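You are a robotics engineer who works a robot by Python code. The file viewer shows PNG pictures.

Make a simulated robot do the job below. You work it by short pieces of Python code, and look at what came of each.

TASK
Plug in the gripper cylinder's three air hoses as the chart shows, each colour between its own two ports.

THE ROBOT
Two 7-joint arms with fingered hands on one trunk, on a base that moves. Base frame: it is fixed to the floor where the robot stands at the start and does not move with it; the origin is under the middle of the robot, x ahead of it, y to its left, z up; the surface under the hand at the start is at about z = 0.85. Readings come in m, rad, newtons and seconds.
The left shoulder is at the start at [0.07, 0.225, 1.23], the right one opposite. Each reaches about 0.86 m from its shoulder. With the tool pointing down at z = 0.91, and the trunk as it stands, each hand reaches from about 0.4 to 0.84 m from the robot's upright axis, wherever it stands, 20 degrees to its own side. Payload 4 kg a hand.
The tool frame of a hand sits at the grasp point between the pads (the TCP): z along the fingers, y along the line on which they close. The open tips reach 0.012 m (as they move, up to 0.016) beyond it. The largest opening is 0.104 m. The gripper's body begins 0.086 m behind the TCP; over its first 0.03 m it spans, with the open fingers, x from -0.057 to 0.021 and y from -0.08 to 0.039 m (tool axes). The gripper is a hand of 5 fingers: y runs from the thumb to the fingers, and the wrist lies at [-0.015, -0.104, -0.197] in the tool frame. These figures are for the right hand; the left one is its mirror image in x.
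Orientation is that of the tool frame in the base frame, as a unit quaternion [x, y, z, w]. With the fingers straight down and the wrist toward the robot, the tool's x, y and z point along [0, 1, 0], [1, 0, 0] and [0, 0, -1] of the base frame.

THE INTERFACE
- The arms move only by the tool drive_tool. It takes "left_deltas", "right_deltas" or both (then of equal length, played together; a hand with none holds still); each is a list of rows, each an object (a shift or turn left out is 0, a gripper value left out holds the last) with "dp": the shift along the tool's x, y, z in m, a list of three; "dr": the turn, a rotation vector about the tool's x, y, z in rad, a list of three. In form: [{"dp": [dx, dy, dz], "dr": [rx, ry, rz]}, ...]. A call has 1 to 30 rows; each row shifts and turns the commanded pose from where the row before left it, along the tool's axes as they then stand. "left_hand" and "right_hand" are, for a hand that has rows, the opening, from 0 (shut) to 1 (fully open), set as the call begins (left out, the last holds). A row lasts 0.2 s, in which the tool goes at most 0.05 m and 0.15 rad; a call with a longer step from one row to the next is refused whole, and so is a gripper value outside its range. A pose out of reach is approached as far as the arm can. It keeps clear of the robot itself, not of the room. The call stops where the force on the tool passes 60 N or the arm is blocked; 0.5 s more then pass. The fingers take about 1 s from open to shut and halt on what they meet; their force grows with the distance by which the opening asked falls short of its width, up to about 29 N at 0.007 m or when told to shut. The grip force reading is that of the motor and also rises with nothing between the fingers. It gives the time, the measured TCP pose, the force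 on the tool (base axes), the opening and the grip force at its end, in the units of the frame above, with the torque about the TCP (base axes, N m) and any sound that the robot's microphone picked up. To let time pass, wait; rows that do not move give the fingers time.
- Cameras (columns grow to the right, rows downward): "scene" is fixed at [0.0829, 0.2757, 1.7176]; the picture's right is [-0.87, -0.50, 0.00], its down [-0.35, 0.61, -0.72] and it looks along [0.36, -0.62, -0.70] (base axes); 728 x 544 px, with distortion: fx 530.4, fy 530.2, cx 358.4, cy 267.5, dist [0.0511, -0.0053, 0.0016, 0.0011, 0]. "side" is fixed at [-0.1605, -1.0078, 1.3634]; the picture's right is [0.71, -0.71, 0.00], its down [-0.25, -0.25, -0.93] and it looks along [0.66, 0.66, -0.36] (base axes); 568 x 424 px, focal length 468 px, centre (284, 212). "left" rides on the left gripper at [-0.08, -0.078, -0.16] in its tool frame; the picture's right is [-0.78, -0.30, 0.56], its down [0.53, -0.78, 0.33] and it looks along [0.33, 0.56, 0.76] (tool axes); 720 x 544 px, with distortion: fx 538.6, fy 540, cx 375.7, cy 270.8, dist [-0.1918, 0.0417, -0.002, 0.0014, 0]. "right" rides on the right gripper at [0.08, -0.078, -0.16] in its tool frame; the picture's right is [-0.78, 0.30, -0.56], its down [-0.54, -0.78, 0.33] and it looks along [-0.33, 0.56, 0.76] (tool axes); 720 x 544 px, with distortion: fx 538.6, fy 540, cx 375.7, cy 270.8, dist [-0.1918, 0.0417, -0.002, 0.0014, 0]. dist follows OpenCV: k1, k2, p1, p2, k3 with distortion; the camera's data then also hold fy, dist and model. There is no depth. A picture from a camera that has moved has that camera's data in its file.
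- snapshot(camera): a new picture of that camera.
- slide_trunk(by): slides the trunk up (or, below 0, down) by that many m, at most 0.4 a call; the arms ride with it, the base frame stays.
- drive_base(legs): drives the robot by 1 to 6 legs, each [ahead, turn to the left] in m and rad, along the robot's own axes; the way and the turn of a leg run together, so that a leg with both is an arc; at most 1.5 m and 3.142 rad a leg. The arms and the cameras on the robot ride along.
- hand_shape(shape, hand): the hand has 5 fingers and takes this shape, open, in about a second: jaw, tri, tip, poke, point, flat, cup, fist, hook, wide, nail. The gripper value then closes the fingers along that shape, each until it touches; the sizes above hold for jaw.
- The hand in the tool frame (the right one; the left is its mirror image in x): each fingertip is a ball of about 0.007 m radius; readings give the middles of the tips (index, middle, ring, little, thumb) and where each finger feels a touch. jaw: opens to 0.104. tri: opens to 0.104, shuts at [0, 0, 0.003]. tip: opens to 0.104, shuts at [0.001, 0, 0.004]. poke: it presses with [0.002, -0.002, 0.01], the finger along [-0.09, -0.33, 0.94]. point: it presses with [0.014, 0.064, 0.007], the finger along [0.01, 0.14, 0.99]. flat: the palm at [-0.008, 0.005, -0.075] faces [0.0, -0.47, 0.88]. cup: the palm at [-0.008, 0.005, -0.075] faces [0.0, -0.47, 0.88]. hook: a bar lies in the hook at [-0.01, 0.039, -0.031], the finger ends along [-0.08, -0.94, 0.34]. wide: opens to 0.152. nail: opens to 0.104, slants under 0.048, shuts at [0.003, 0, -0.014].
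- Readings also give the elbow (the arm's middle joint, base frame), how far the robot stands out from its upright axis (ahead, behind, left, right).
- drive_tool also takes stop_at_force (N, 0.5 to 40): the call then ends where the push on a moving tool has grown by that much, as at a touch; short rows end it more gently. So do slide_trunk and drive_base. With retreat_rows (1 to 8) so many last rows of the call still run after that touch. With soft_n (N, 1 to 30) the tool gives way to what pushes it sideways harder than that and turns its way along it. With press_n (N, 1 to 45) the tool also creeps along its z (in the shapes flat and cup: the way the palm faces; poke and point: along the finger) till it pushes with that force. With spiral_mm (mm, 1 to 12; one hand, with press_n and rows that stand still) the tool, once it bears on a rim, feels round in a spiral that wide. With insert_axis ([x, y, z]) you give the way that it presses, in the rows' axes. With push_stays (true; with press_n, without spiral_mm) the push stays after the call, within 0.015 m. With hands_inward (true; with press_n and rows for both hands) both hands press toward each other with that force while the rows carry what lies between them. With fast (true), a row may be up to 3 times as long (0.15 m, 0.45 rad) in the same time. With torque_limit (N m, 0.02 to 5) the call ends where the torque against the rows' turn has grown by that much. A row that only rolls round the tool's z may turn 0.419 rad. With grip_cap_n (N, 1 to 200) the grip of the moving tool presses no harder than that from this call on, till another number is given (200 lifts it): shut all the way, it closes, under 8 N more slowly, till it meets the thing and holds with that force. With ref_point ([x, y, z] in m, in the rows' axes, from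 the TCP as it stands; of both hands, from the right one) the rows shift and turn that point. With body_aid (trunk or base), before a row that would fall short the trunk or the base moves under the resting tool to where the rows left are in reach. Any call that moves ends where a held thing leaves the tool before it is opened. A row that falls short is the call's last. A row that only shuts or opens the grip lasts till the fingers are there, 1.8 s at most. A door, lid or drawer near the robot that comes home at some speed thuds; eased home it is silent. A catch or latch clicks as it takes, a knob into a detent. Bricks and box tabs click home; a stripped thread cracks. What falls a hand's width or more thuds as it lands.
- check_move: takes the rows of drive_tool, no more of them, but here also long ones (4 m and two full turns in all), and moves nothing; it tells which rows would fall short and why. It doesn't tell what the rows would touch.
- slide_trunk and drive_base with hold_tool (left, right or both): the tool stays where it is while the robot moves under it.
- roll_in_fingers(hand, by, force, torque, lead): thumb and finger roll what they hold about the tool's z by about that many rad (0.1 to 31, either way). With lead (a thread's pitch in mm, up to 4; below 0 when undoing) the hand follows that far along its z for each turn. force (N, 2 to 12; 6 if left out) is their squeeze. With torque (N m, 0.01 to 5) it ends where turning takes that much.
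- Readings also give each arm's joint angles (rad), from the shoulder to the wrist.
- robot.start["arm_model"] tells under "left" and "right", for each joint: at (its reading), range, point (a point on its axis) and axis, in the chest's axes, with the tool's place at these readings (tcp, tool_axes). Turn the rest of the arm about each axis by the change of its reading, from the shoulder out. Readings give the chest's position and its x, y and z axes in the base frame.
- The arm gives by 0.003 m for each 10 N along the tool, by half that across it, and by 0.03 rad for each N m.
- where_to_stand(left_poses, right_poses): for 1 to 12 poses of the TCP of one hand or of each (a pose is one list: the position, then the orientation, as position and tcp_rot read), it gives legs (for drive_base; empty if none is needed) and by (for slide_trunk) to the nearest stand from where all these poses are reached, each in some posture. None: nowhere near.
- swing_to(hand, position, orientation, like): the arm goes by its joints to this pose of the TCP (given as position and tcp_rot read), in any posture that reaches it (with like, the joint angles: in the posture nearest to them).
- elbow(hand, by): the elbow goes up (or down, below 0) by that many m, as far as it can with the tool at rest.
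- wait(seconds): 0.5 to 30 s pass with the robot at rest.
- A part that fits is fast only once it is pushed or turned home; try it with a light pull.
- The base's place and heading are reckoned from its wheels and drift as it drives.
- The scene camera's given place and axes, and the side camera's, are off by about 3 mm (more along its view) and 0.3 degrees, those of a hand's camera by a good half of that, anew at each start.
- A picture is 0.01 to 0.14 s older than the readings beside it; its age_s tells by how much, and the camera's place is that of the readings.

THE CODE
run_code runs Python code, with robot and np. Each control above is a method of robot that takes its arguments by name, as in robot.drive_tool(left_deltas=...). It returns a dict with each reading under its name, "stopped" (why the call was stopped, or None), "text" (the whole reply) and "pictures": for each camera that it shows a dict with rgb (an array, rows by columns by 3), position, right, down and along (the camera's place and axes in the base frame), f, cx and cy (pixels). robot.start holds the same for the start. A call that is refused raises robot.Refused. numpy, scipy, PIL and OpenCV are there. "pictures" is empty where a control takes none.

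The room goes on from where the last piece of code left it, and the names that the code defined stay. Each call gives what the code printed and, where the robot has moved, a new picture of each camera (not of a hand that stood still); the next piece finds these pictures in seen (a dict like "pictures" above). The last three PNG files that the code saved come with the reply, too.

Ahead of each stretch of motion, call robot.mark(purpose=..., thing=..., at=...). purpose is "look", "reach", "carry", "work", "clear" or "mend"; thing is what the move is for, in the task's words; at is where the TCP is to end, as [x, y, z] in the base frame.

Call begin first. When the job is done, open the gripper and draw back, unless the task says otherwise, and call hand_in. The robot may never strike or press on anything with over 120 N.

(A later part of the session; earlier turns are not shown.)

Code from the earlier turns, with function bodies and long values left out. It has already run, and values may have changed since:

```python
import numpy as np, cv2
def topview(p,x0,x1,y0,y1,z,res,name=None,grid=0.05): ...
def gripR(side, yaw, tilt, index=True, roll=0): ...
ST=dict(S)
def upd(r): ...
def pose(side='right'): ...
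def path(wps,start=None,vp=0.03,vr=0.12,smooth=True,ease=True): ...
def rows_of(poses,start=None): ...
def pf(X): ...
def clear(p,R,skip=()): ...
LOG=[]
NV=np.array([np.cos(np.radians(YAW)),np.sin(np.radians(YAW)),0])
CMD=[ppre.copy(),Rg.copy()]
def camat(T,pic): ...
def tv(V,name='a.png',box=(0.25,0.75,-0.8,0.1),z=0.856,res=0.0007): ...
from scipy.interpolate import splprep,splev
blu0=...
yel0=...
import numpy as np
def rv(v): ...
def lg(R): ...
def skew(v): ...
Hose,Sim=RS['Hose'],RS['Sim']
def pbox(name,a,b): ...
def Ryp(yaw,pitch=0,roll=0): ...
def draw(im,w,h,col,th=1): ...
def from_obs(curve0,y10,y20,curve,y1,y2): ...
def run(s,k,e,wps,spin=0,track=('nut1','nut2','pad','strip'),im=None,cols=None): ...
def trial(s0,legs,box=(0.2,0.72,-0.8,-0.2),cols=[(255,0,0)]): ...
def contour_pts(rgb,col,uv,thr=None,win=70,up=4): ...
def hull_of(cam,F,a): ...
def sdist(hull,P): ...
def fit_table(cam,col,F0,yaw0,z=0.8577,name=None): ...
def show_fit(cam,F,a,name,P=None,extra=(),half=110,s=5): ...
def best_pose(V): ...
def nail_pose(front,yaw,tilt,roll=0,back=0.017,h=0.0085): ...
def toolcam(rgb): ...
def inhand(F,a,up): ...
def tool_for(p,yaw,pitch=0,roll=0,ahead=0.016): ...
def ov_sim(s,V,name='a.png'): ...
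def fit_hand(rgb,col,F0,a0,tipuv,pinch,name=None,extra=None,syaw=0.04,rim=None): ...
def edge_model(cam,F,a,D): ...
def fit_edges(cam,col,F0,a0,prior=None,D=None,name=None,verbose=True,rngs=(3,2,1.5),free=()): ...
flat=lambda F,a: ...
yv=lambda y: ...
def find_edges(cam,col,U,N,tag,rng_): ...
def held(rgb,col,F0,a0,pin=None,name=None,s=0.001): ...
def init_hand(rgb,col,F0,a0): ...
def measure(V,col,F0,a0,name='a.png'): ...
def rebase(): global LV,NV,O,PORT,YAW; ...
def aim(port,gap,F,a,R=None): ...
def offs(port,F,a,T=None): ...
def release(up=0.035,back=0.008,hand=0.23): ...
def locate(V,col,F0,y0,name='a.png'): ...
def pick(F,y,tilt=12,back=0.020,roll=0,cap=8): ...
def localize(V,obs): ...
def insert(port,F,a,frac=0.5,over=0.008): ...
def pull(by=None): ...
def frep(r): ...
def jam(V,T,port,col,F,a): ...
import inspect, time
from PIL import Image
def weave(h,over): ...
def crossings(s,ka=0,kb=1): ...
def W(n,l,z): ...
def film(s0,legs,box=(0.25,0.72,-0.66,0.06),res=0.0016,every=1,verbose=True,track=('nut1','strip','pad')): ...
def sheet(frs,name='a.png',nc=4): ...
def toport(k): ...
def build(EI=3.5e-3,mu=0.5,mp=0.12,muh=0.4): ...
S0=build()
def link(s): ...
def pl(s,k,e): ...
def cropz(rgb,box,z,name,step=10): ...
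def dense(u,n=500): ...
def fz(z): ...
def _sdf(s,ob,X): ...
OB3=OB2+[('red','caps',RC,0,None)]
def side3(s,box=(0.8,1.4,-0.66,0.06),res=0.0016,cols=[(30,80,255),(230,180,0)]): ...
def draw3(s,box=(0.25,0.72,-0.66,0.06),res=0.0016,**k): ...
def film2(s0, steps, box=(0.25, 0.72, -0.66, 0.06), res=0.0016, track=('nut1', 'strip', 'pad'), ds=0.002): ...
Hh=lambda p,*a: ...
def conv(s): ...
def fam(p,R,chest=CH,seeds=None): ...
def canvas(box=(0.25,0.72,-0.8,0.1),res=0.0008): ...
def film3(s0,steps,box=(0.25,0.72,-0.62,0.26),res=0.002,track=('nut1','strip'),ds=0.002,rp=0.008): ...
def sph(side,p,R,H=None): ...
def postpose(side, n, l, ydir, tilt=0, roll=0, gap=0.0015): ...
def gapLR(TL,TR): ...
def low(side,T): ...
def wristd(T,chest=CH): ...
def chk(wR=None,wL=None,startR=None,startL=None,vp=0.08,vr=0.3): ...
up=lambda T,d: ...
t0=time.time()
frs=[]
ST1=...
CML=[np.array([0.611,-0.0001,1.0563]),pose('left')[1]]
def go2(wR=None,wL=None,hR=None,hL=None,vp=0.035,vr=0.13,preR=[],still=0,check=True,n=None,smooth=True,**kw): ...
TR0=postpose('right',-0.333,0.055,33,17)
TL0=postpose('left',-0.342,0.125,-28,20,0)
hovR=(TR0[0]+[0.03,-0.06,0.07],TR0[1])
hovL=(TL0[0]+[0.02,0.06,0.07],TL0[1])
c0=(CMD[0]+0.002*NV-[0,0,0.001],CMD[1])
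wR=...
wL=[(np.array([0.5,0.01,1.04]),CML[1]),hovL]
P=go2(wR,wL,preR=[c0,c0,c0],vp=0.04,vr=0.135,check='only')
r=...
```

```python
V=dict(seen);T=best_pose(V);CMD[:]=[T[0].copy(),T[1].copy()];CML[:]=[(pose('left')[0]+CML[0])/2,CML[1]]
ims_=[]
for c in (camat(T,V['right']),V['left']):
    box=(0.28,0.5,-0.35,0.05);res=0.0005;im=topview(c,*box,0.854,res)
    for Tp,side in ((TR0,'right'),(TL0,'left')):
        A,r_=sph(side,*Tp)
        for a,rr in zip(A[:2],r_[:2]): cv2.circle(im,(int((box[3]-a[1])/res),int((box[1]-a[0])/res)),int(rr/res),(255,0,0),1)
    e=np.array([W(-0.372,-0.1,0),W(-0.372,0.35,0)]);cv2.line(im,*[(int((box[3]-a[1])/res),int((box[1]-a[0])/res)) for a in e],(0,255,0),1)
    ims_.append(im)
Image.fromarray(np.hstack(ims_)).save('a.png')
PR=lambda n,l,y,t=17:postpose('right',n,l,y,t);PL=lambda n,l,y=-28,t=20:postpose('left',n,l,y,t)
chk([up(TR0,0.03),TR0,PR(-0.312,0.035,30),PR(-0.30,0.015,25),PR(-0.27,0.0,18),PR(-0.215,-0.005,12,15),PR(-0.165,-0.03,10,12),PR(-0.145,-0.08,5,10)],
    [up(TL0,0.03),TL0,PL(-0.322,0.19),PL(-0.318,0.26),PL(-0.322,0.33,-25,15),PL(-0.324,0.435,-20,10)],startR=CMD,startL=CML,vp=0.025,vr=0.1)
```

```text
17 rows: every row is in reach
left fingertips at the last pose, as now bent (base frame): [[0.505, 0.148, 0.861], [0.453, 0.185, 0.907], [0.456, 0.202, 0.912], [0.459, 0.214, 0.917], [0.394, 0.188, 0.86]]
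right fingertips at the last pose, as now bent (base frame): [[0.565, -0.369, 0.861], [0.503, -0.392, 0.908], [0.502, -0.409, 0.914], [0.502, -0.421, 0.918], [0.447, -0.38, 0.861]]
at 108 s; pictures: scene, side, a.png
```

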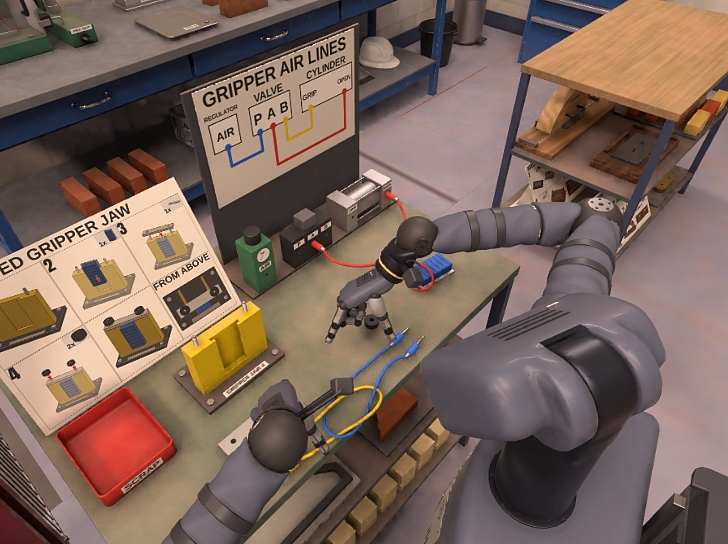

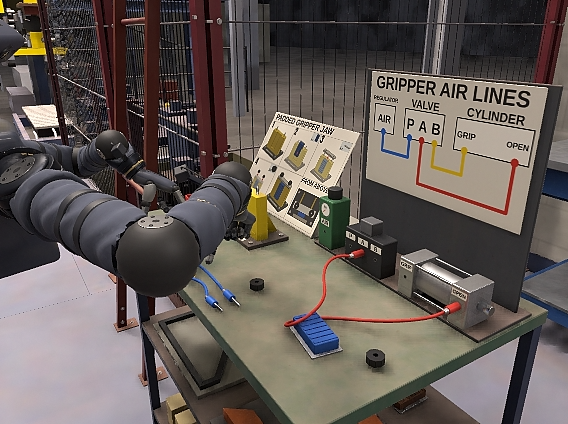

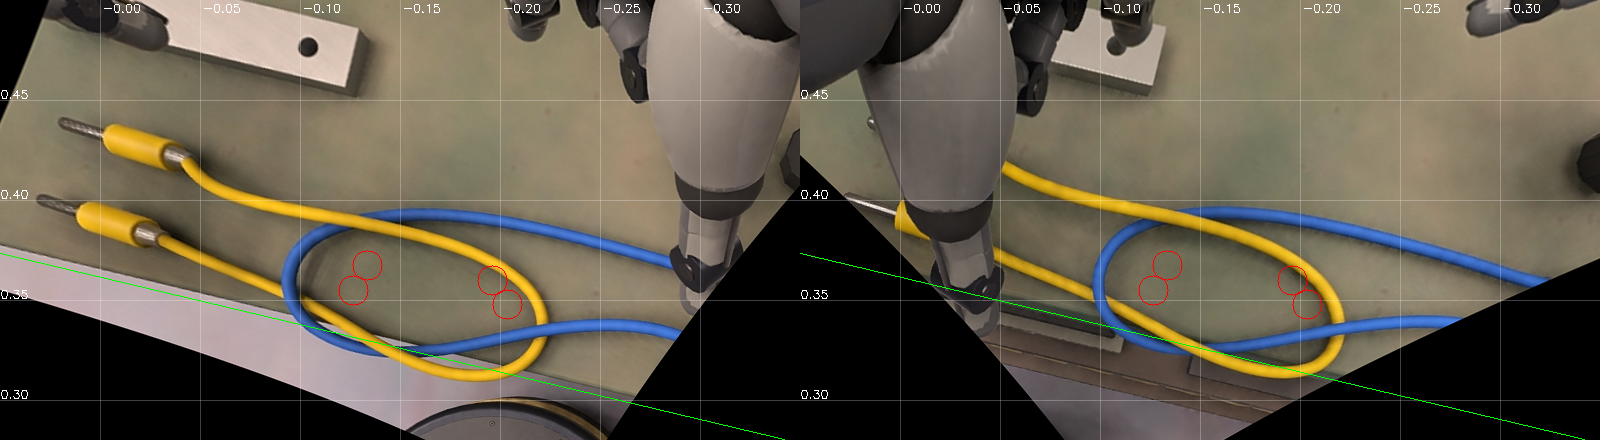

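```python
a=pf(np.array([[0.354,-0.185,0],[0.363,-0.119,0]]));print(a)
TR0=PR(a[0,0],a[0,1],31,18);TL0=PL(a[1,0],a[1,1]);print(gapLR(TL0,TR0),wristd(TR0))
robot.mark(purpose='reach',thing='blue and yellow hoses',at=[float(x) for x in TR0[0]])
r=go2([up(TR0,0.035),up(TR0,0.001)],[up(TL0,0.035),up(TL0,0.001)],hR=0.02,hL=0.02,vp=0.015)
print(r['right_fingertips'],r['left_fingertips'],r.get('right_touch'),r.get('left_touch'))
for s in ('right','left'):
    p,R=pose(s);print(s,[(p+R@np.array(r[s+'_fingertips'][i])).round(4) for i in (0,4)])
```

```text
[[-0.3363  0.0699  0.    ]
 [-0.3427  0.1363  0.    ]]
(np.float64(0.026), 6, 6) 0.25726653062123334
right [0.3542, -0.1851, 0.8654] err mm [-0.4  0.8  2.1] rot [ 4. -8. 11.] F [1.8, 0.3, 6.9] tip 0.0419 q [1.869, 1.44, -2.187, 2.445, -1.89, 0.625, -2.513] elbow [0.1309, -0.5509, 1.1253]
left [0.3653, -0.1185, 0.8659] err mm [ 1.7 -0.6  2.6] rot [-2. -8. -4.] F [-0.7, 0.2, 10.2] tip 0.0353 q [1.059, 0.288, -1.381, 2.169, 0.632, -1.368, 1.374] elbow [0.3531, 0.3021, 0.9645]
rows 10 stopped None t 112.3 [] [-0.0012, 0.0002, 1.1177]
[[-0.0004, 0.0248, 0.0042], [-0.0081, -0.0033, -0.0468], [-0.0256, -0.0069, -0.0563], [-0.0362, -0.0079, -0.0621], [-0.0001, -0.0341, 0.0025]] [[-0.0008, 0.0213, 0.0051], [0.0094, -0.0041, -0.0471], [0.0249, -0.0065, -0.055], [0.0362, -0.0084, -0.0622], [0.0002, -0.0306, 0.0025]] None None
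right [array([ 0.3749, -0.1713,  0.8615]), array([ 0.3248, -0.2024,  0.8627])]
left [array([ 0.3829, -0.1308,  0.8616]), array([ 0.338 , -0.1046,  0.8632])]
at 112 s; pictures: scene, right, left, side
```

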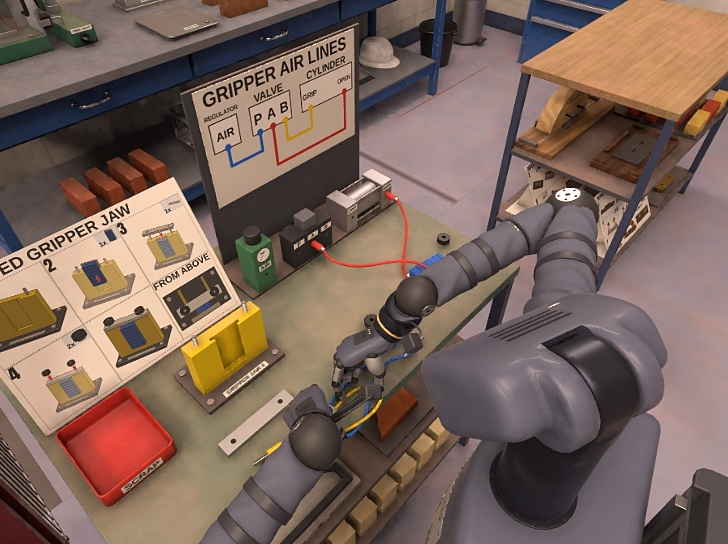

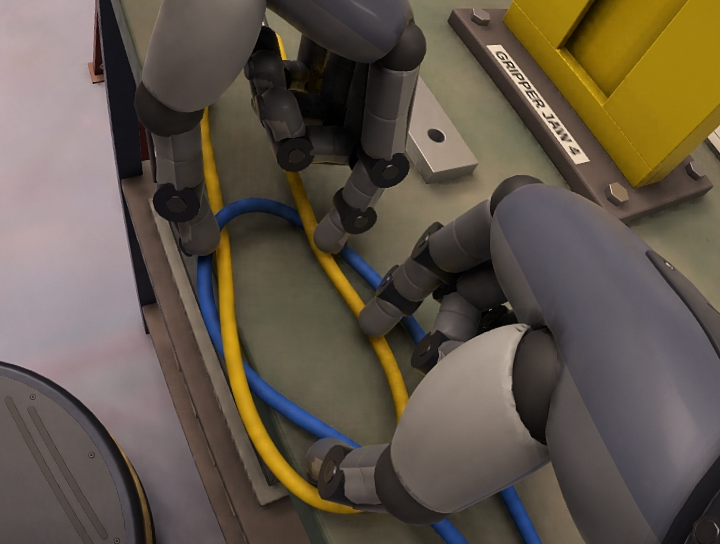

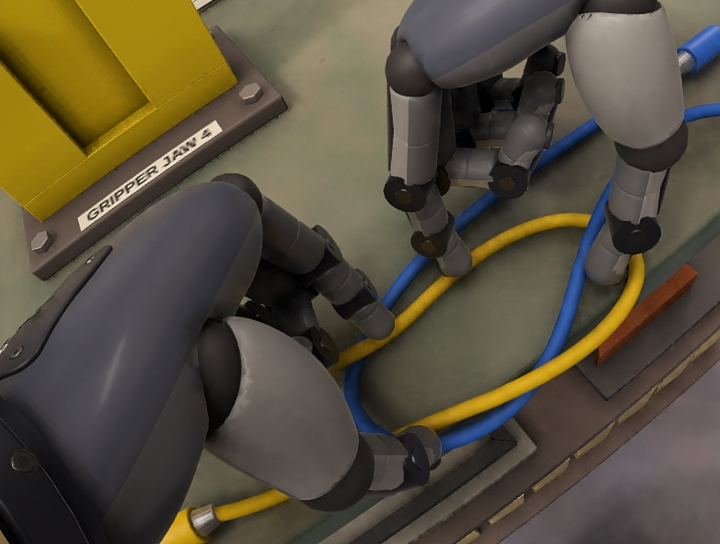

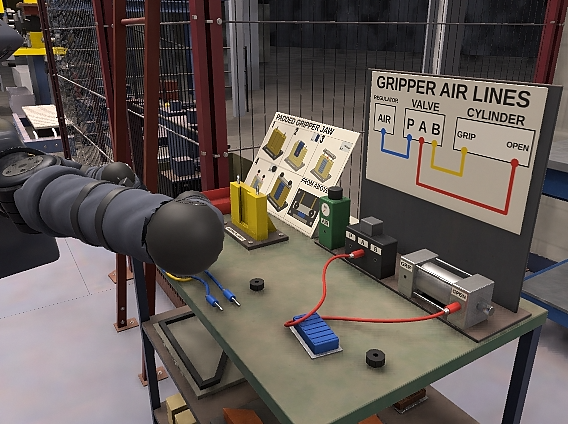

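```python
robot.mark(purpose='mend',thing='blue and yellow hoses',at=[float(x) for x in TR0[0]])
r=go2([up(TR0,0.021)],[up(TL0,0.021)],hR=0.44,hL=0.38,vp=0.012)
r=upd(robot.drive_tool(right_deltas=[{'dp':[0,0,0]}]*2,left_deltas=[{'dp':[0,0,0]}]*2,right_hand=0.0,left_hand=0.0,grip_cap_n=10));LOG.append(r)
print(r['text'][:2500])
```

```text
right [0.355, -0.1856, 0.8845] err mm [0.4 0.3 1.2] rot [ 1. -4.  3.] F [0.0, 0.4, -0.1] tip 0.0471 q [1.902, 1.457, -2.149, 2.463, -1.824, 0.681, -2.525] elbow [0.1253, -0.5503, 1.1253]
left [0.364, -0.118, 0.8828] err mm [ 0.4 -0.1 -0.5] rot [ 2. -5.  2.] F [0.3, 0.3, 0.0] tip 0.0362 q [1.098, 0.278, -1.36, 2.182, 0.677, -1.401, 1.388] elbow [0.3574, 0.2967, 0.9771]
rows 2 stopped None t 114.0 [] [-0.0007, -0.0008, 1.119]
t: 116.3
left_position: [0.3643, -0.1181, 0.8824]
left_tcp_rot: [0.845, 0.507, -0.147, 0.089]
left_contact_force: [0.7, -0.2, -0.6]
left_mean force: [-0.07, 0.09, -0.1]
left_torque: [-0.04, -0.01, 0.02]
left_opening: 0.0
left_gripper_force: 9.5
left_shape: tip
left_fingertips: [[-0.0044, 0.0037, 0.0042], [0.0083, -0.0036, -0.0547], [0.0251, -0.0074, -0.0616], [0.0358, -0.0082, -0.0666], [0.0002, -0.0043, 0.0031]]
left_joint angles: [1.096, 0.279, -1.361, 2.183, 0.675, -1.401, 1.388]
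left_elbow: [0.3595, 0.2994, 0.9751]
right_position: [0.355, -0.1856, 0.8842]
right_tcp_rot: [0.485, 0.86, 0.077, -0.135]
right_contact_force: [1.1, -0.8, -0.2]
right_mean force: [-0.02, 0.06, 0.16]
right_torque: [0.01, -0.04, -0.02]
right_opening: 0.0001
right_gripper_force: 9.6
right_shape: tip
right_fingertips: [[0.0022, 0.0013, 0.0033], [-0.0081, -0.0033, -0.0468], [-0.0256, -0.0069, -0.0563], [-0.0362, -0.0079, -0.0621], [-0.0003, -0.0095, 0.0038]]
right_joint angles: [1.902, 1.457, -2.149, 2.461, -1.824, 0.679, -2.527]
right_elbow: [0.1253, -0.5503, 1.1253]
left joints allow a turn about the tool's z of: [4.014, -1.745]
right joints allow a turn about the tool's z of: [0.175, -0.175]
trunk travel left (down, up): [-0.613, 0.327]
robot x, y, heading: [0.0028, 0.0002, 0.001]
stands out: [0.43, 0.27, 0.366, 0.62]
chest position: [-0.0008, -0.0008, 1.1191]
chest axes: [[1.0, 0.0, -0.0001], [0.0, 1.0, 0.0002], [0.0001, -0.0002, 1.0]]
at 116 s; pictures: scene, right, left, side
```

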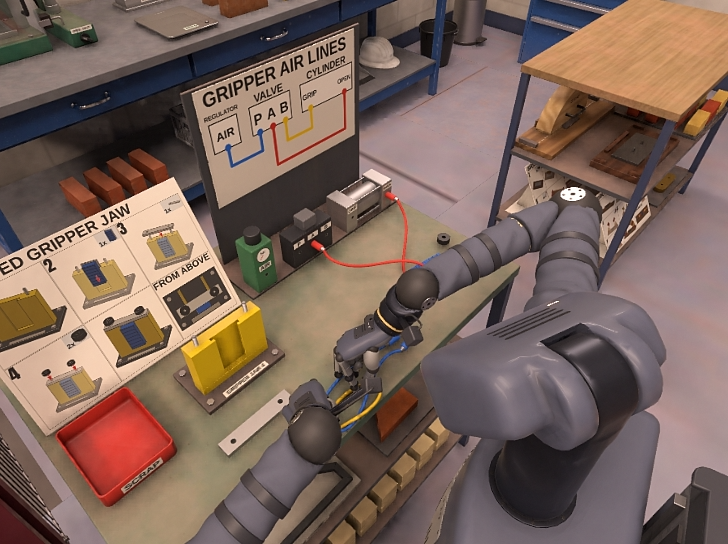

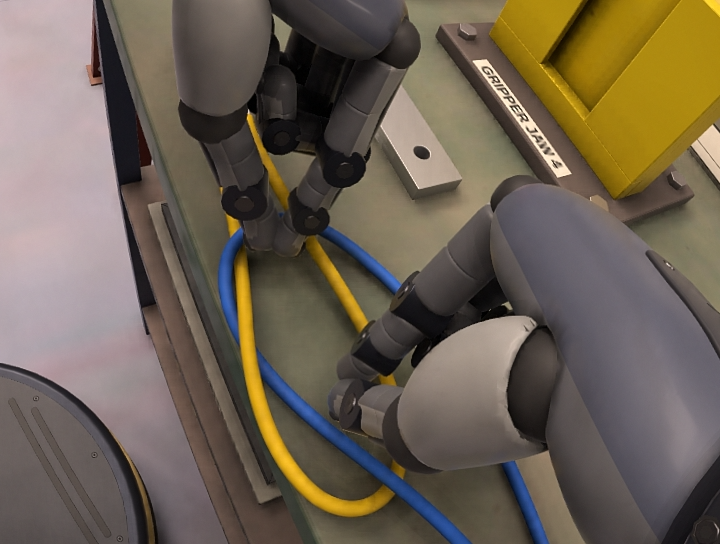

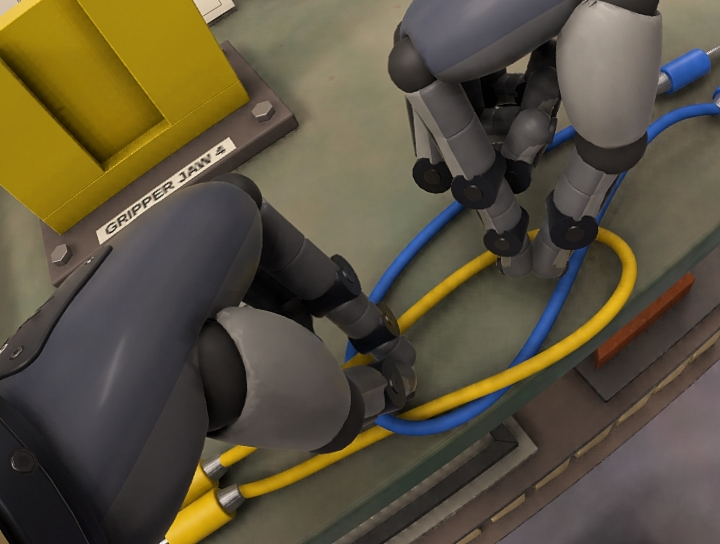

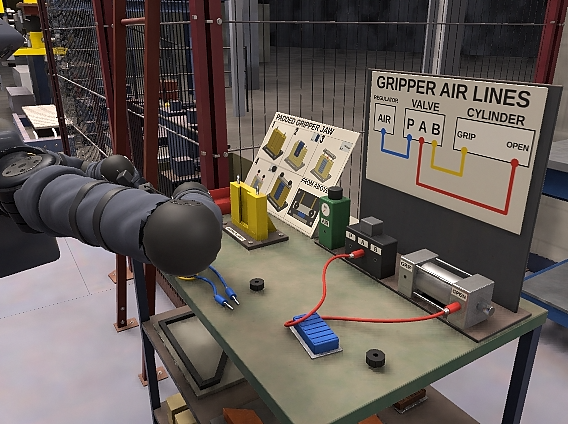

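```python
V=dict(seen);T=best_pose(V)
def tipsw(side,T=None):
    p,R=pose(side) if T is None else T;return np.array([p+R@np.array(ST[side+'_fingertips'][i]) for i in (0,4)])
ims_=[]
for c in (camat(T,V['right']),V['left']):
    box=(0.29,0.43,-0.26,-0.05);res=0.0003;im=topview(c,*box,0.855,res)
    for Tp,side in ((TR0,'right'),(TL0,'left')):
        for a in tipsw(side,Tp): cv2.circle(im,(int((box[3]-a[1])/res),int((box[1]-a[0])/res)),int(0.007/res),(255,0,0),1)
    ims_.append(im)
Image.fromarray(np.hstack(ims_)).save('a.png');print(tipsw('right',TR0),tipsw('left',TL0),tipsw('right'),tipsw('left'))
```

```text
[[ 0.3541 -0.1826  0.8598]
 [ 0.346  -0.1901  0.8586]] [[ 0.3642 -0.1246  0.8598]
 [ 0.3594 -0.1167  0.8593]] [[ 0.3545 -0.1823  0.8817]
 [ 0.3464 -0.1898  0.8805]] [[ 0.365  -0.1248  0.8799]
 [ 0.3601 -0.1168  0.8794]]
at 116 s; pictures: a.png
```

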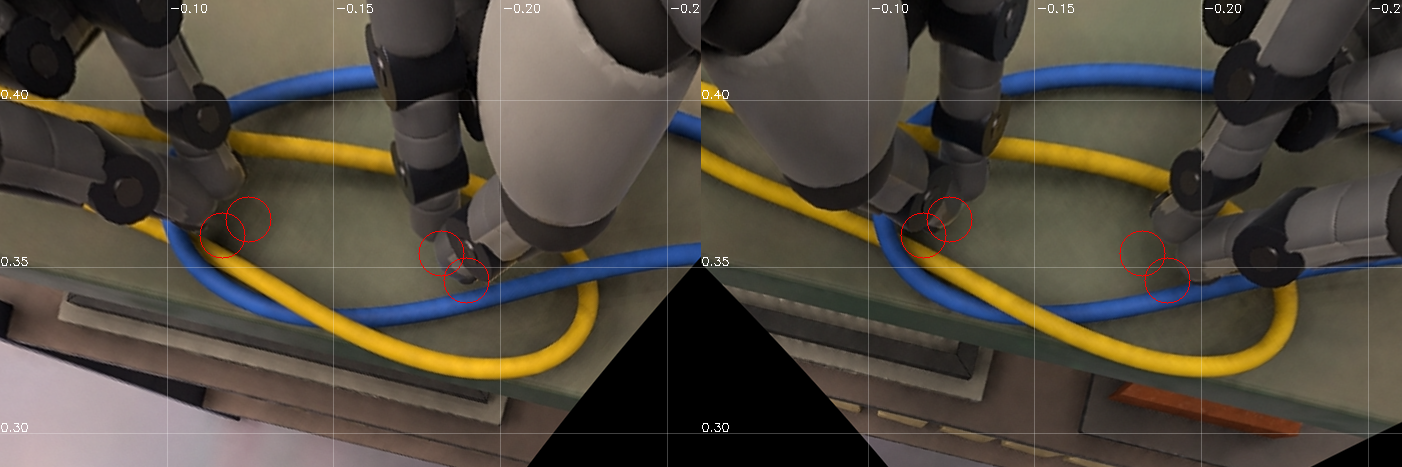

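```python
def post2(side,n,l,ydir,tilt,gap=0.0015):
    p,R=postpose(side,n,l,ydir,tilt);t=np.array([R@np.array(ST[side+'_fingertips'][i]) for i in (0,4)]);p=W(n,l,0);p[:2]-=t.mean(0)[:2];p[2]=0.85+gap+0.007-t[:,2].min();return p,R
PR=lambda n,l,y,t=17:post2('right',n,l,y,t);PL=lambda n,l,y=-28,t=20:post2('left',n,l,y,t)
a=pf(np.array([[0.361,-0.186,0],[0.3675,-0.124,0]]));print(a)
TR0=PR(a[0,0],a[0,1],31,18);TL0=PL(a[1,0],a[1,1]);print(gapLR(TL0,TR0),TR0[0],TL0[0])
TR0=(TR0[0]-[0,0,0.0008],TR0[1]);TL0=(TL0[0]+[0,0,0.0005],TL0[1])
robot.mark(purpose='reach',thing='blue and yellow hoses',at=[float(x) for x in TR0[0]])
r=go2([up(TR0,0.014),TR0],[up(TL0,0.014),TL0],vp=0.006,stop_at_force=3.0)
print(tipsw('right'),tipsw('left'))
```

```text
[[-0.3292  0.0706  0.    ]
 [-0.3371  0.1324  0.    ]]
(np.float64(0.021), 6, 6) [ 0.3655 -0.1856  0.8622] [ 0.3693 -0.1213  0.8615]
right [0.3661, -0.1839, 0.8633] err mm [0. 0. 0.] rot [0. 0. 0.] F [-0.5, -1.0, 0.6] tip 0.0001 q [1.838, 1.403, -2.166, 2.412, -1.899, 0.614, -2.492] elbow [0.1409, -0.5469, 1.1265]
left [0.3703, -0.1214, 0.8632] err mm [0. 0. 0.] rot [0. 0. 0.] F [-0.3, -0.3, 1.0] tip 0.0 q [1.063, 0.283, -1.388, 2.143, 0.634, -1.354, 1.367] elbow [0.3541, 0.2969, 0.9649]
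rows 6 stopped stopped in row 6 (right hand): the force on the tool changed by as much as was asked; the commanded pose now lies on the row's line, as far along as the tool got t 119.3 [] [-0.001, -0.0008, 1.1191]
[[ 0.3664 -0.1805  0.8595]
 [ 0.3596 -0.1886  0.8595]] [[ 0.371  -0.128   0.8607]
 [ 0.3661 -0.1202  0.8602]]
at 119 s; pictures: scene, right, left, side
```

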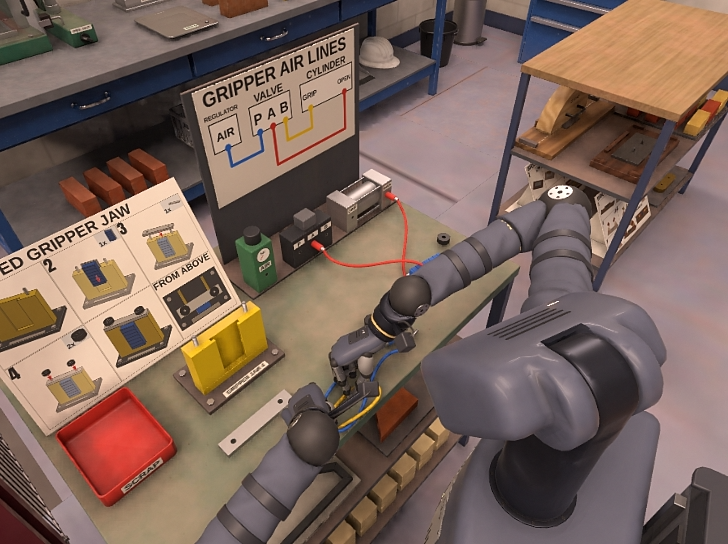

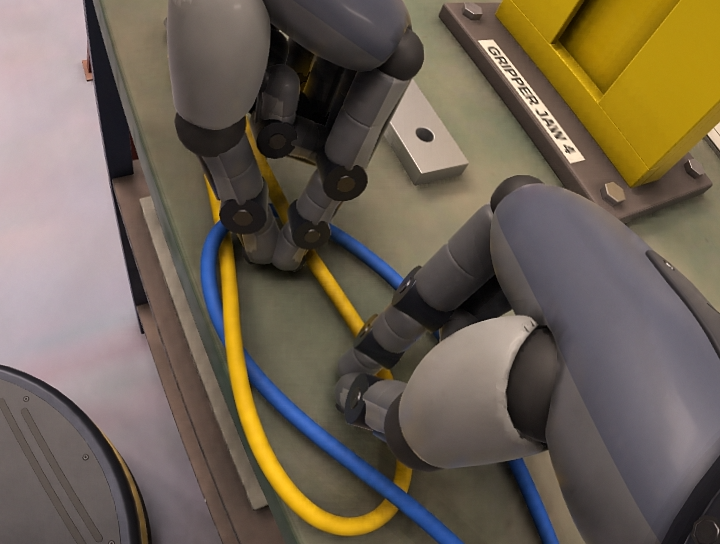

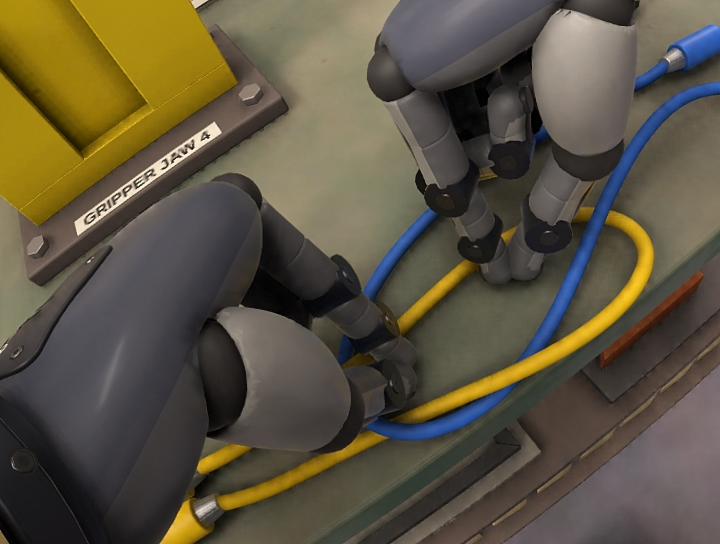

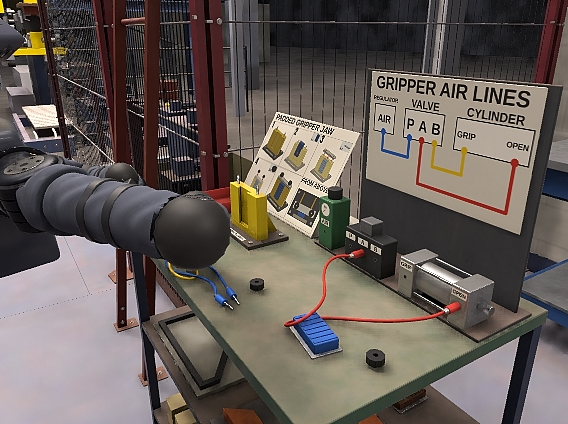

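```python
ZP=0.8652
def zp(T): return (np.r_[T[0][:2],ZP],T[1])
wR=[zp(PR(-0.327,0.066,31,18)),zp(PR(-0.314,0.042,29,17)),zp(PR(-0.305,0.025,26,16)),zp(PR(-0.293,0.012,22,15))]
wL=[zp(PL(-0.335,0.140)),zp(PL(-0.324,0.19)),zp(PL(-0.322,0.26,-26,18)),zp(PL(-0.324,0.32,-24,16))]
robot.mark(purpose='work',thing='blue and yellow hoses',at=[float(x) for x in wR[-1][0]])
r=go2(wR,wL,vp=0.008,stop_at_force=8.0)
```

```text
right [0.3851, -0.2523, 0.8654] err mm [-0.8 -1.3  0.2] rot [-2. -6. -2.] F [0.3, 1.2, 0.1] tip 0.0001 q [1.848, 1.581, -2.11, 2.361, -1.85, 0.702, -2.595] elbow [0.0842, -0.5549, 1.1095]
left [0.4255, 0.0563, 0.8648] err mm [ 0.6 -1.9 -0.4] rot [-6. -1. -4.] F [-1.2, -0.9, 0.4] tip 0.0 q [1.058, 0.852, -1.258, 2.288, 0.86, -1.14, 1.093] elbow [0.2758, 0.4633, 1.0102]
rows 25 stopped None t 127.4 [] [-0.0001, -0.0005, 1.1171]
at 127 s; pictures: scene, right, left, side
```

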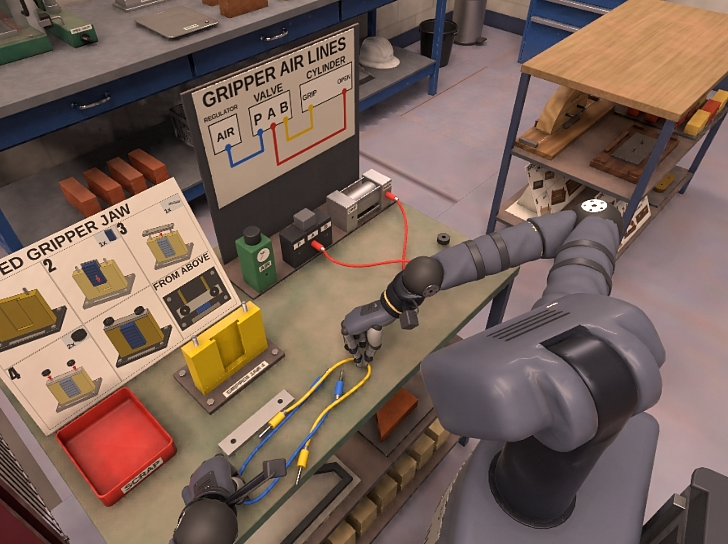

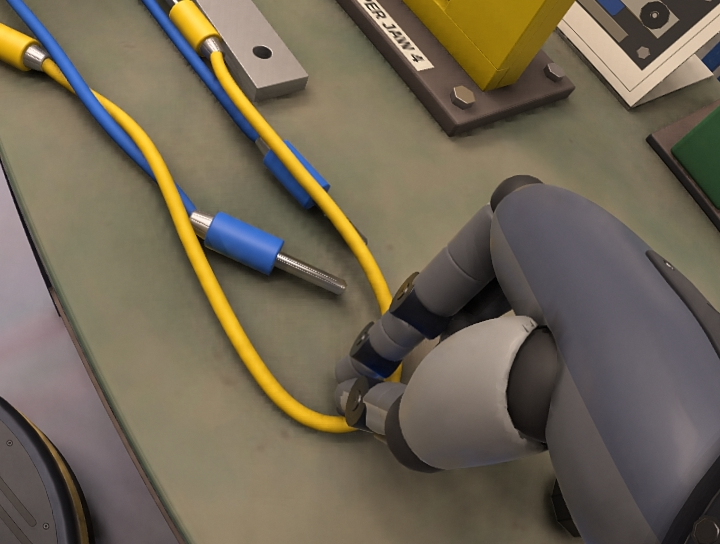

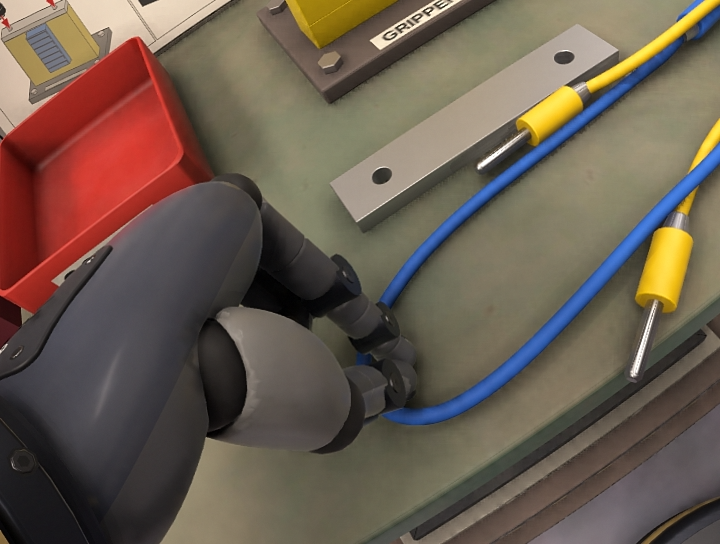

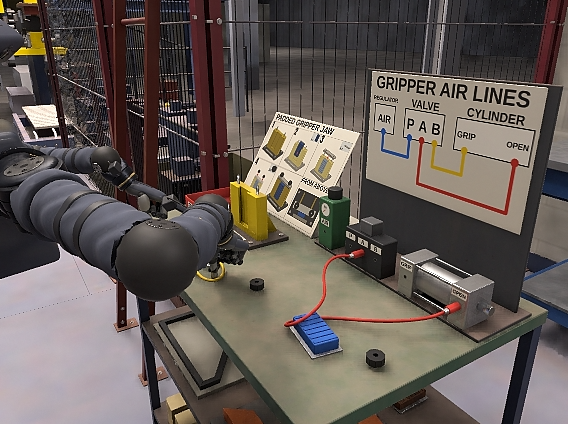

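```python
V=dict(seen);T=best_pose(V);box=(0.3,0.53,-0.3,0.12);res=0.0005
A=topview(camat(T,V['right']),*box,0.856,res);B_=topview(V['left'],*box,0.856,res);C_=tv(V,None,box,0.856,res)
Image.fromarray(np.vstack([np.hstack([A,B_]),np.hstack([C_,C_*0])])).save('a.png')
```

```text
at 127 s; pictures: a.png
```

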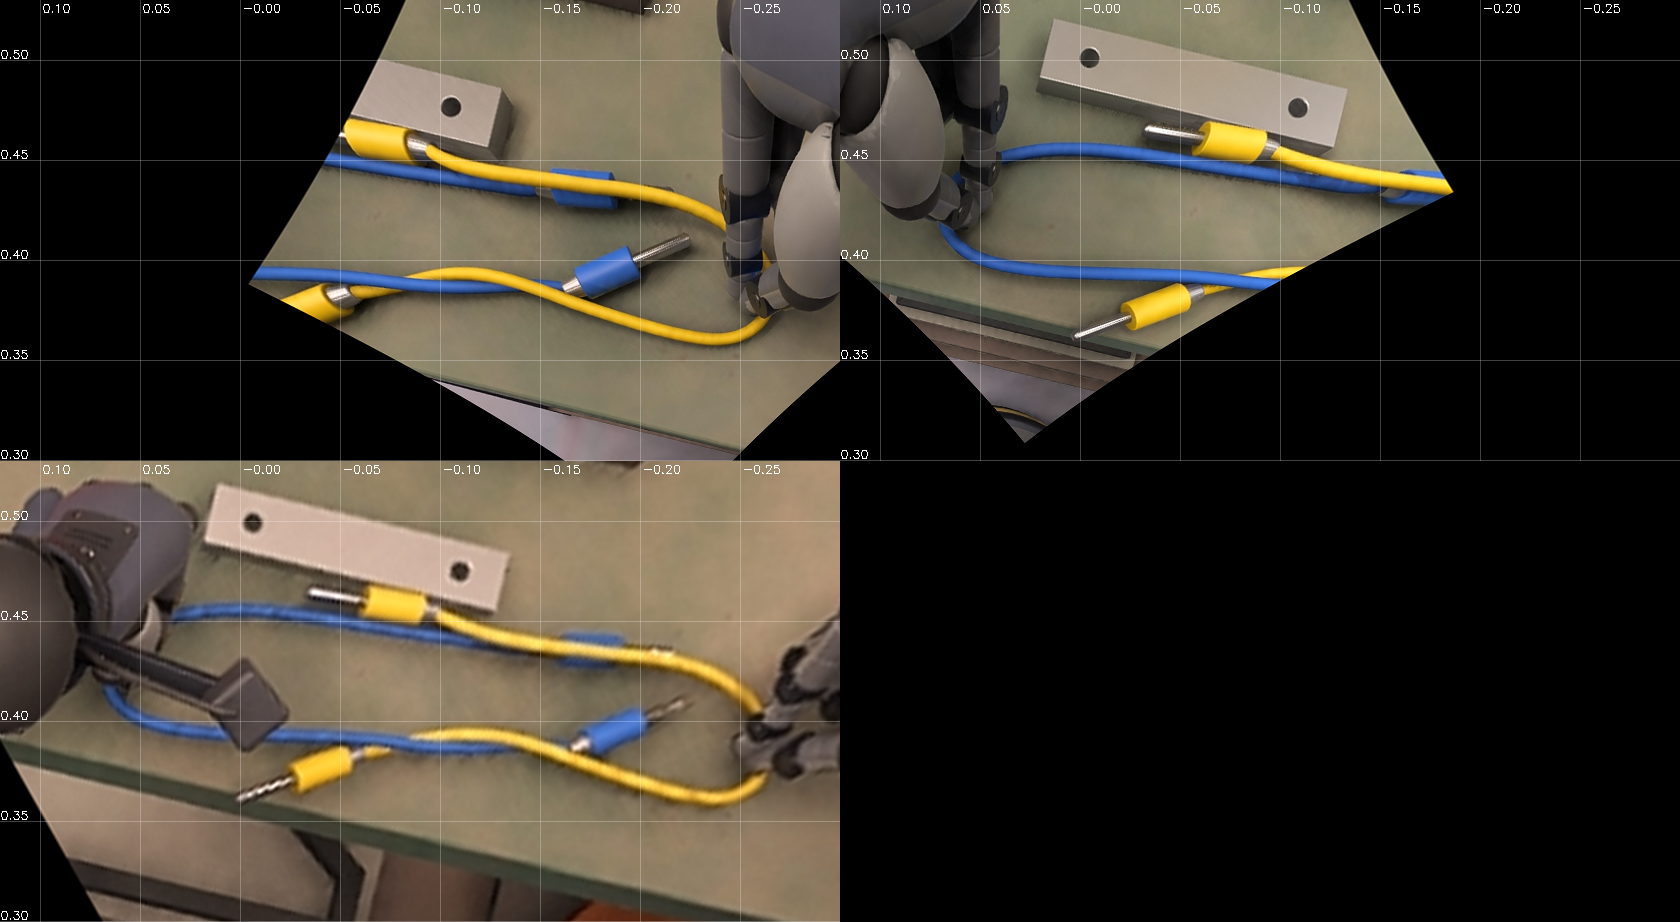

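```python
def cv(pts,n=400):
    tck,_=splprep(np.array(pts,float).T,s=0,k=3);return np.array(splev(np.linspace(0,1,n),tck)).T
def obs_hose(col,pts,y1,y2):
    h0=Hose(blu0,-98,-98) if col=='blue' else Hose(yel0,73,73);c=cv(pts);L=np.linalg.norm(np.diff(c,axis=0),axis=1).sum()
    h=Hose(c,y1,y2,seg=L/(h0.n-2));h.rest=h0.rest;print(col,'length',round(L,3),round(h0.len[1:-1].sum(),3));return h
def setz(h,prof):
    N,_=h.geo();S=np.r_[0,np.cumsum(h.len)];z=np.full(len(N),0.8535);z[[0,1,-1,-2]]=0.8575;dz=np.zeros(len(N))
    tt=np.linspace(0,S[-1],600);Q=np.c_[np.interp(tt,S,N[:,0]),np.interp(tt,S,N[:,1])]
    for c,hh,wd in prof:
        s0=tt[np.linalg.norm(Q-c,axis=1).argmin()];dz=np.maximum(dz,hh*np.exp(-((S-s0)/wd)**4))
    z+=dz;h.p0[2]=z[0]
    for i in range(h.n): h.R[i]=h.R[i]@rv([0,-np.arcsin((z[i+1]-z[i])/h.len[i]),0])
hb=obs_hose('blue',[(0.436,-0.15),(0.441,-0.10),(0.449,-0.05),(0.455,0.0),(0.452,0.035),(0.443,0.06),(0.425,0.071),(0.405,0.06),(0.396,0.03),(0.394,-0.02),(0.391,-0.07),(0.387,-0.12),(0.385,-0.16)],-92,-66)
hy=obs_hose('yellow',[(0.455,-0.098),(0.445,-0.125),(0.437,-0.17),(0.43,-0.21),(0.415,-0.243),(0.392,-0.264),(0.37,-0.258),(0.361,-0.235),(0.367,-0.195),(0.382,-0.155),(0.393,-0.12),(0.392,-0.09),(0.385,-0.06)],85,111)
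setz(hb,[((0.39,-0.075),0.009,0.04)]);setz(hy,[((0.436,-0.17),0.017,0.06),((0.386,-0.145),0.01,0.035)])
SM=Sim([hb,hy],EI=3.5e-3,mu=0.5,mp=0.12,obst=OB3)
t0=time.time();frs=[]
ST2=[[(-0.324,0.32),(-0.293,0.012)],[(-0.324,0.355),(-0.285,0.0)],[(-0.324,0.385),(-0.27,-0.01)],[(-0.324,0.41),(-0.25,-0.015)],[(-0.324,0.435),(-0.22,-0.02)],[(-0.324,0.44),(-0.18,-0.03)],[(-0.324,0.44),(-0.15,-0.07)],[None,None]]
for mu,muh in [(0.5,0.4),(0.7,0.9)]:
    s=conv(SM);s.mu=mu;s.muh=muh
    T1,fr=film3(s,ST2,rp=0.011);frs.append(fr)
print(time.time()-t0);sheet(frs,'b.png',nc=4)
```

```text
blue length 0.481 0.487
yellow length 0.414 0.407
{'nut1': 0.0, 'strip': 0.29, 'post0': 2.72, 'post1': 6.48} edge 0.025 [-1, -1] [('B1', [-0.264, 0.107], -95), ('B2', [-0.317, 0.088], -89), ('Y1', [-0.257, 0.195], 83), ('Y2', [-0.336, 0.213], 105)]
{'nut1': 0.0, 'strip': 0.18, 'post0': 0.65, 'post1': 0.62} edge 0.035 [-1] [('B1', [-0.276, 0.132], -96), ('B2', [-0.334, 0.13], -105), ('Y1', [-0.258, 0.194], 78), ('Y2', [-0.331, 0.197], 91)]
{'nut1': 0.0, 'strip': 0.01, 'post0': 1.07, 'post1': 0.65} edge 0.038 [] [('B1', [-0.28, 0.162], -98), ('B2', [-0.31, 0.161], -94), ('Y1', [-0.258, 0.187], 80), ('Y2', [-0.33, 0.18], 93)]
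{'nut1': 0.0, 'strip': 0.0, 'post0': 0.38, 'post1': 0.3} edge 0.042 [] [('B1', [-0.282, 0.186], -98), ('B2', [-0.313, 0.186], -95), ('Y1', [-0.259, 0.182], 86), ('Y2', [-0.327, 0.167], 97)]
{'nut1': 0.0, 'strip': 0.01, 'post0': 0.37, 'post1': 0.29} edge 0.045 [] [('B1', [-0.285, 0.211], -99), ('B2', [-0.318, 0.211], -97), ('Y1', [-0.259, 0.173], 95), ('Y2', [-0.32, 0.151], 105)]
{'nut1': 0.0, 'strip': 0.16, 'post0': 0.39, 'post1': 0.41} edge 0.053 [] [('B1', [-0.288, 0.216], -100), ('B2', [-0.319, 0.216], -97), ('Y1', [-0.258, 0.151], 107), ('Y2', [-0.305, 0.123], 113)]
{'nut1': 0.0, 'strip': 0.0, 'post0': 0.31, 'post1': 0.33} edge 0.052 [] [('B1', [-0.288, 0.216], -100), ('B2', [-0.32, 0.217], -98), ('Y1', [-0.234, 0.108], 110), ('Y2', [-0.275, 0.082], 114)]
{'nut1': 0.0, 'strip': 0.0, 'post0': 0.1, 'post1': 0.33} edge 0.052 [] [('B1', [-0.288, 0.216], -100), ('B2', [-0.32, 0.217], -98), ('Y1', [-0.234, 0.108], 110), ('Y2', [-0.275, 0.082], 114)]
{'nut1': 0.0, 'strip': 0.08, 'post0': 3.59, 'post1': 6.32} edge 0.025 [-1, -1, -1] [('B1', [-0.26, 0.104], -92), ('B2', [-0.301, 0.084], -67), ('Y1', [-0.257, 0.197], 81), ('Y2', [-0.345, 0.217], 114)]
{'nut1': 0.0, 'strip': 0.4, 'post0': 5.12, 'post1': 4.91} edge 0.027 [-1, -1] [('B1', [-0.257, 0.176], -100), ('B2', [-0.306, 0.09], -79), ('Y1', [-0.242, 0.172], 84), ('Y2', [-0.337, 0.215], 110)]
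{'nut1': 0.0, 'strip': 0.34, 'post0': 3.91, 'post1': 3.41} edge 0.036 [] [('B1', [-0.258, 0.18], -94), ('B2', [-0.303, 0.158], -91), ('Y1', [-0.234, 0.168], 73), ('Y2', [-0.322, 0.179], 90)]
{'nut1': 0.0, 'strip': 0.19, 'post0': 0.54, 'post1': 0.55} edge 0.050 [] [('B1', [-0.262, 0.196], -90), ('B2', [-0.306, 0.187], -92), ('Y1', [-0.234, 0.165], 79), ('Y2', [-0.318, 0.164], 93)]
{'nut1': 0.0, 'strip': 0.19, 'post0': 0.49, 'post1': 0.43} edge 0.055 [] [('B1', [-0.266, 0.216], -92), ('B2', [-0.311, 0.211], -94), ('Y1', [-0.235, 0.16], 89), ('Y2', [-0.31, 0.148], 100)]
{'nut1': 0.0, 'strip': 0.19, 'post0': 0.48, 'post1': 0.45} edge 0.060 [] [('B1', [-0.267, 0.22], -93), ('B2', [-0.312, 0.215], -95), ('Y1', [-0.231, 0.147], 100), ('Y2', [-0.295, 0.123], 110)]
{'nut1': 0.0, 'strip': 0.16, 'post0': 0.43, 'post1': 0.56} edge 0.060 [] [('B1', [-0.267, 0.22], -93), ('B2', [-0.312, 0.216], -95), ('Y1', [-0.22, 0.115], 105), ('Y2', [-0.27, 0.088], 112)]
{'nut1': 0.0, 'strip': 0.01, 'post0': 0.15, 'post1': 0.48} edge 0.060 [] [('B1', [-0.267, 0.22], -93), ('B2', [-0.312, 0.216], -96), ('Y1', [-0.22, 0.115], 105), ('Y2', [-0.27, 0.088], 112)]
30.39060068130493
at 127 s; pictures: b.png
```

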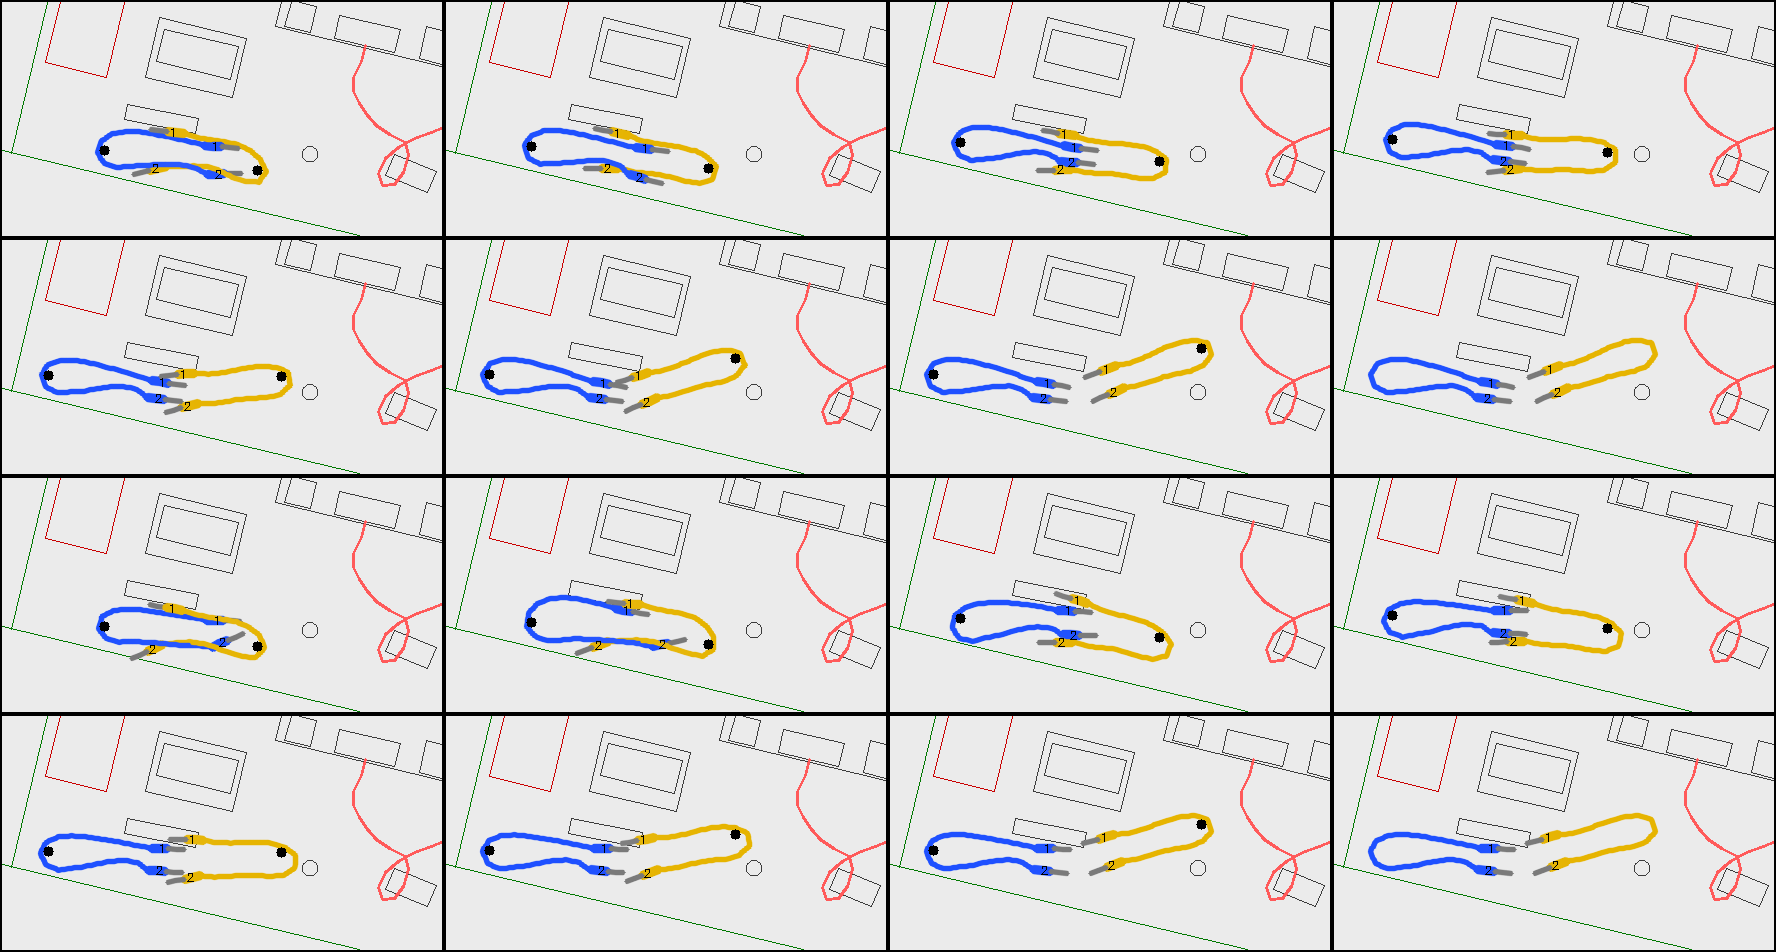

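```python
wR=[zp(PR(-0.285,0.0,20,15)),zp(PR(-0.27,-0.008,18,15)),zp(PR(-0.25,-0.012,16,14))]
wL=[zp(PL(-0.323,0.365,-22,15)),zp(PL(-0.323,0.41,-20,14))]
robot.mark(purpose='work',thing='blue and yellow hoses',at=[float(x) for x in wR[-1][0]])
r=go2(wR,wL,vp=0.008,stop_at_force=8.0)
```

```text
right [0.4217, -0.2839, 0.864] err mm [-1.7  0.4 -1.2] rot [-0.  4.  1.] F [0.5, 0.9, 0.2] tip 0.0001 q [1.833, 1.553, -2.08, 2.243, -1.833, 0.7, -2.576] elbow [0.0914, -0.5573, 1.1149]
left [0.4469, 0.1467, 0.8645] err mm [ 0.7  0.5 -0.7] rot [-0. -0. -3.] F [-0.3, 0.0, 0.5] tip 0.0 q [1.044, 1.105, -1.223, 2.267, 0.979, -1.007, 0.935] elbow [0.2181, 0.5105, 1.0429]
rows 13 stopped None t 133.7 [] [0.0012, -0.0003, 1.1192]
at 134 s; pictures: scene, right, left, side
```

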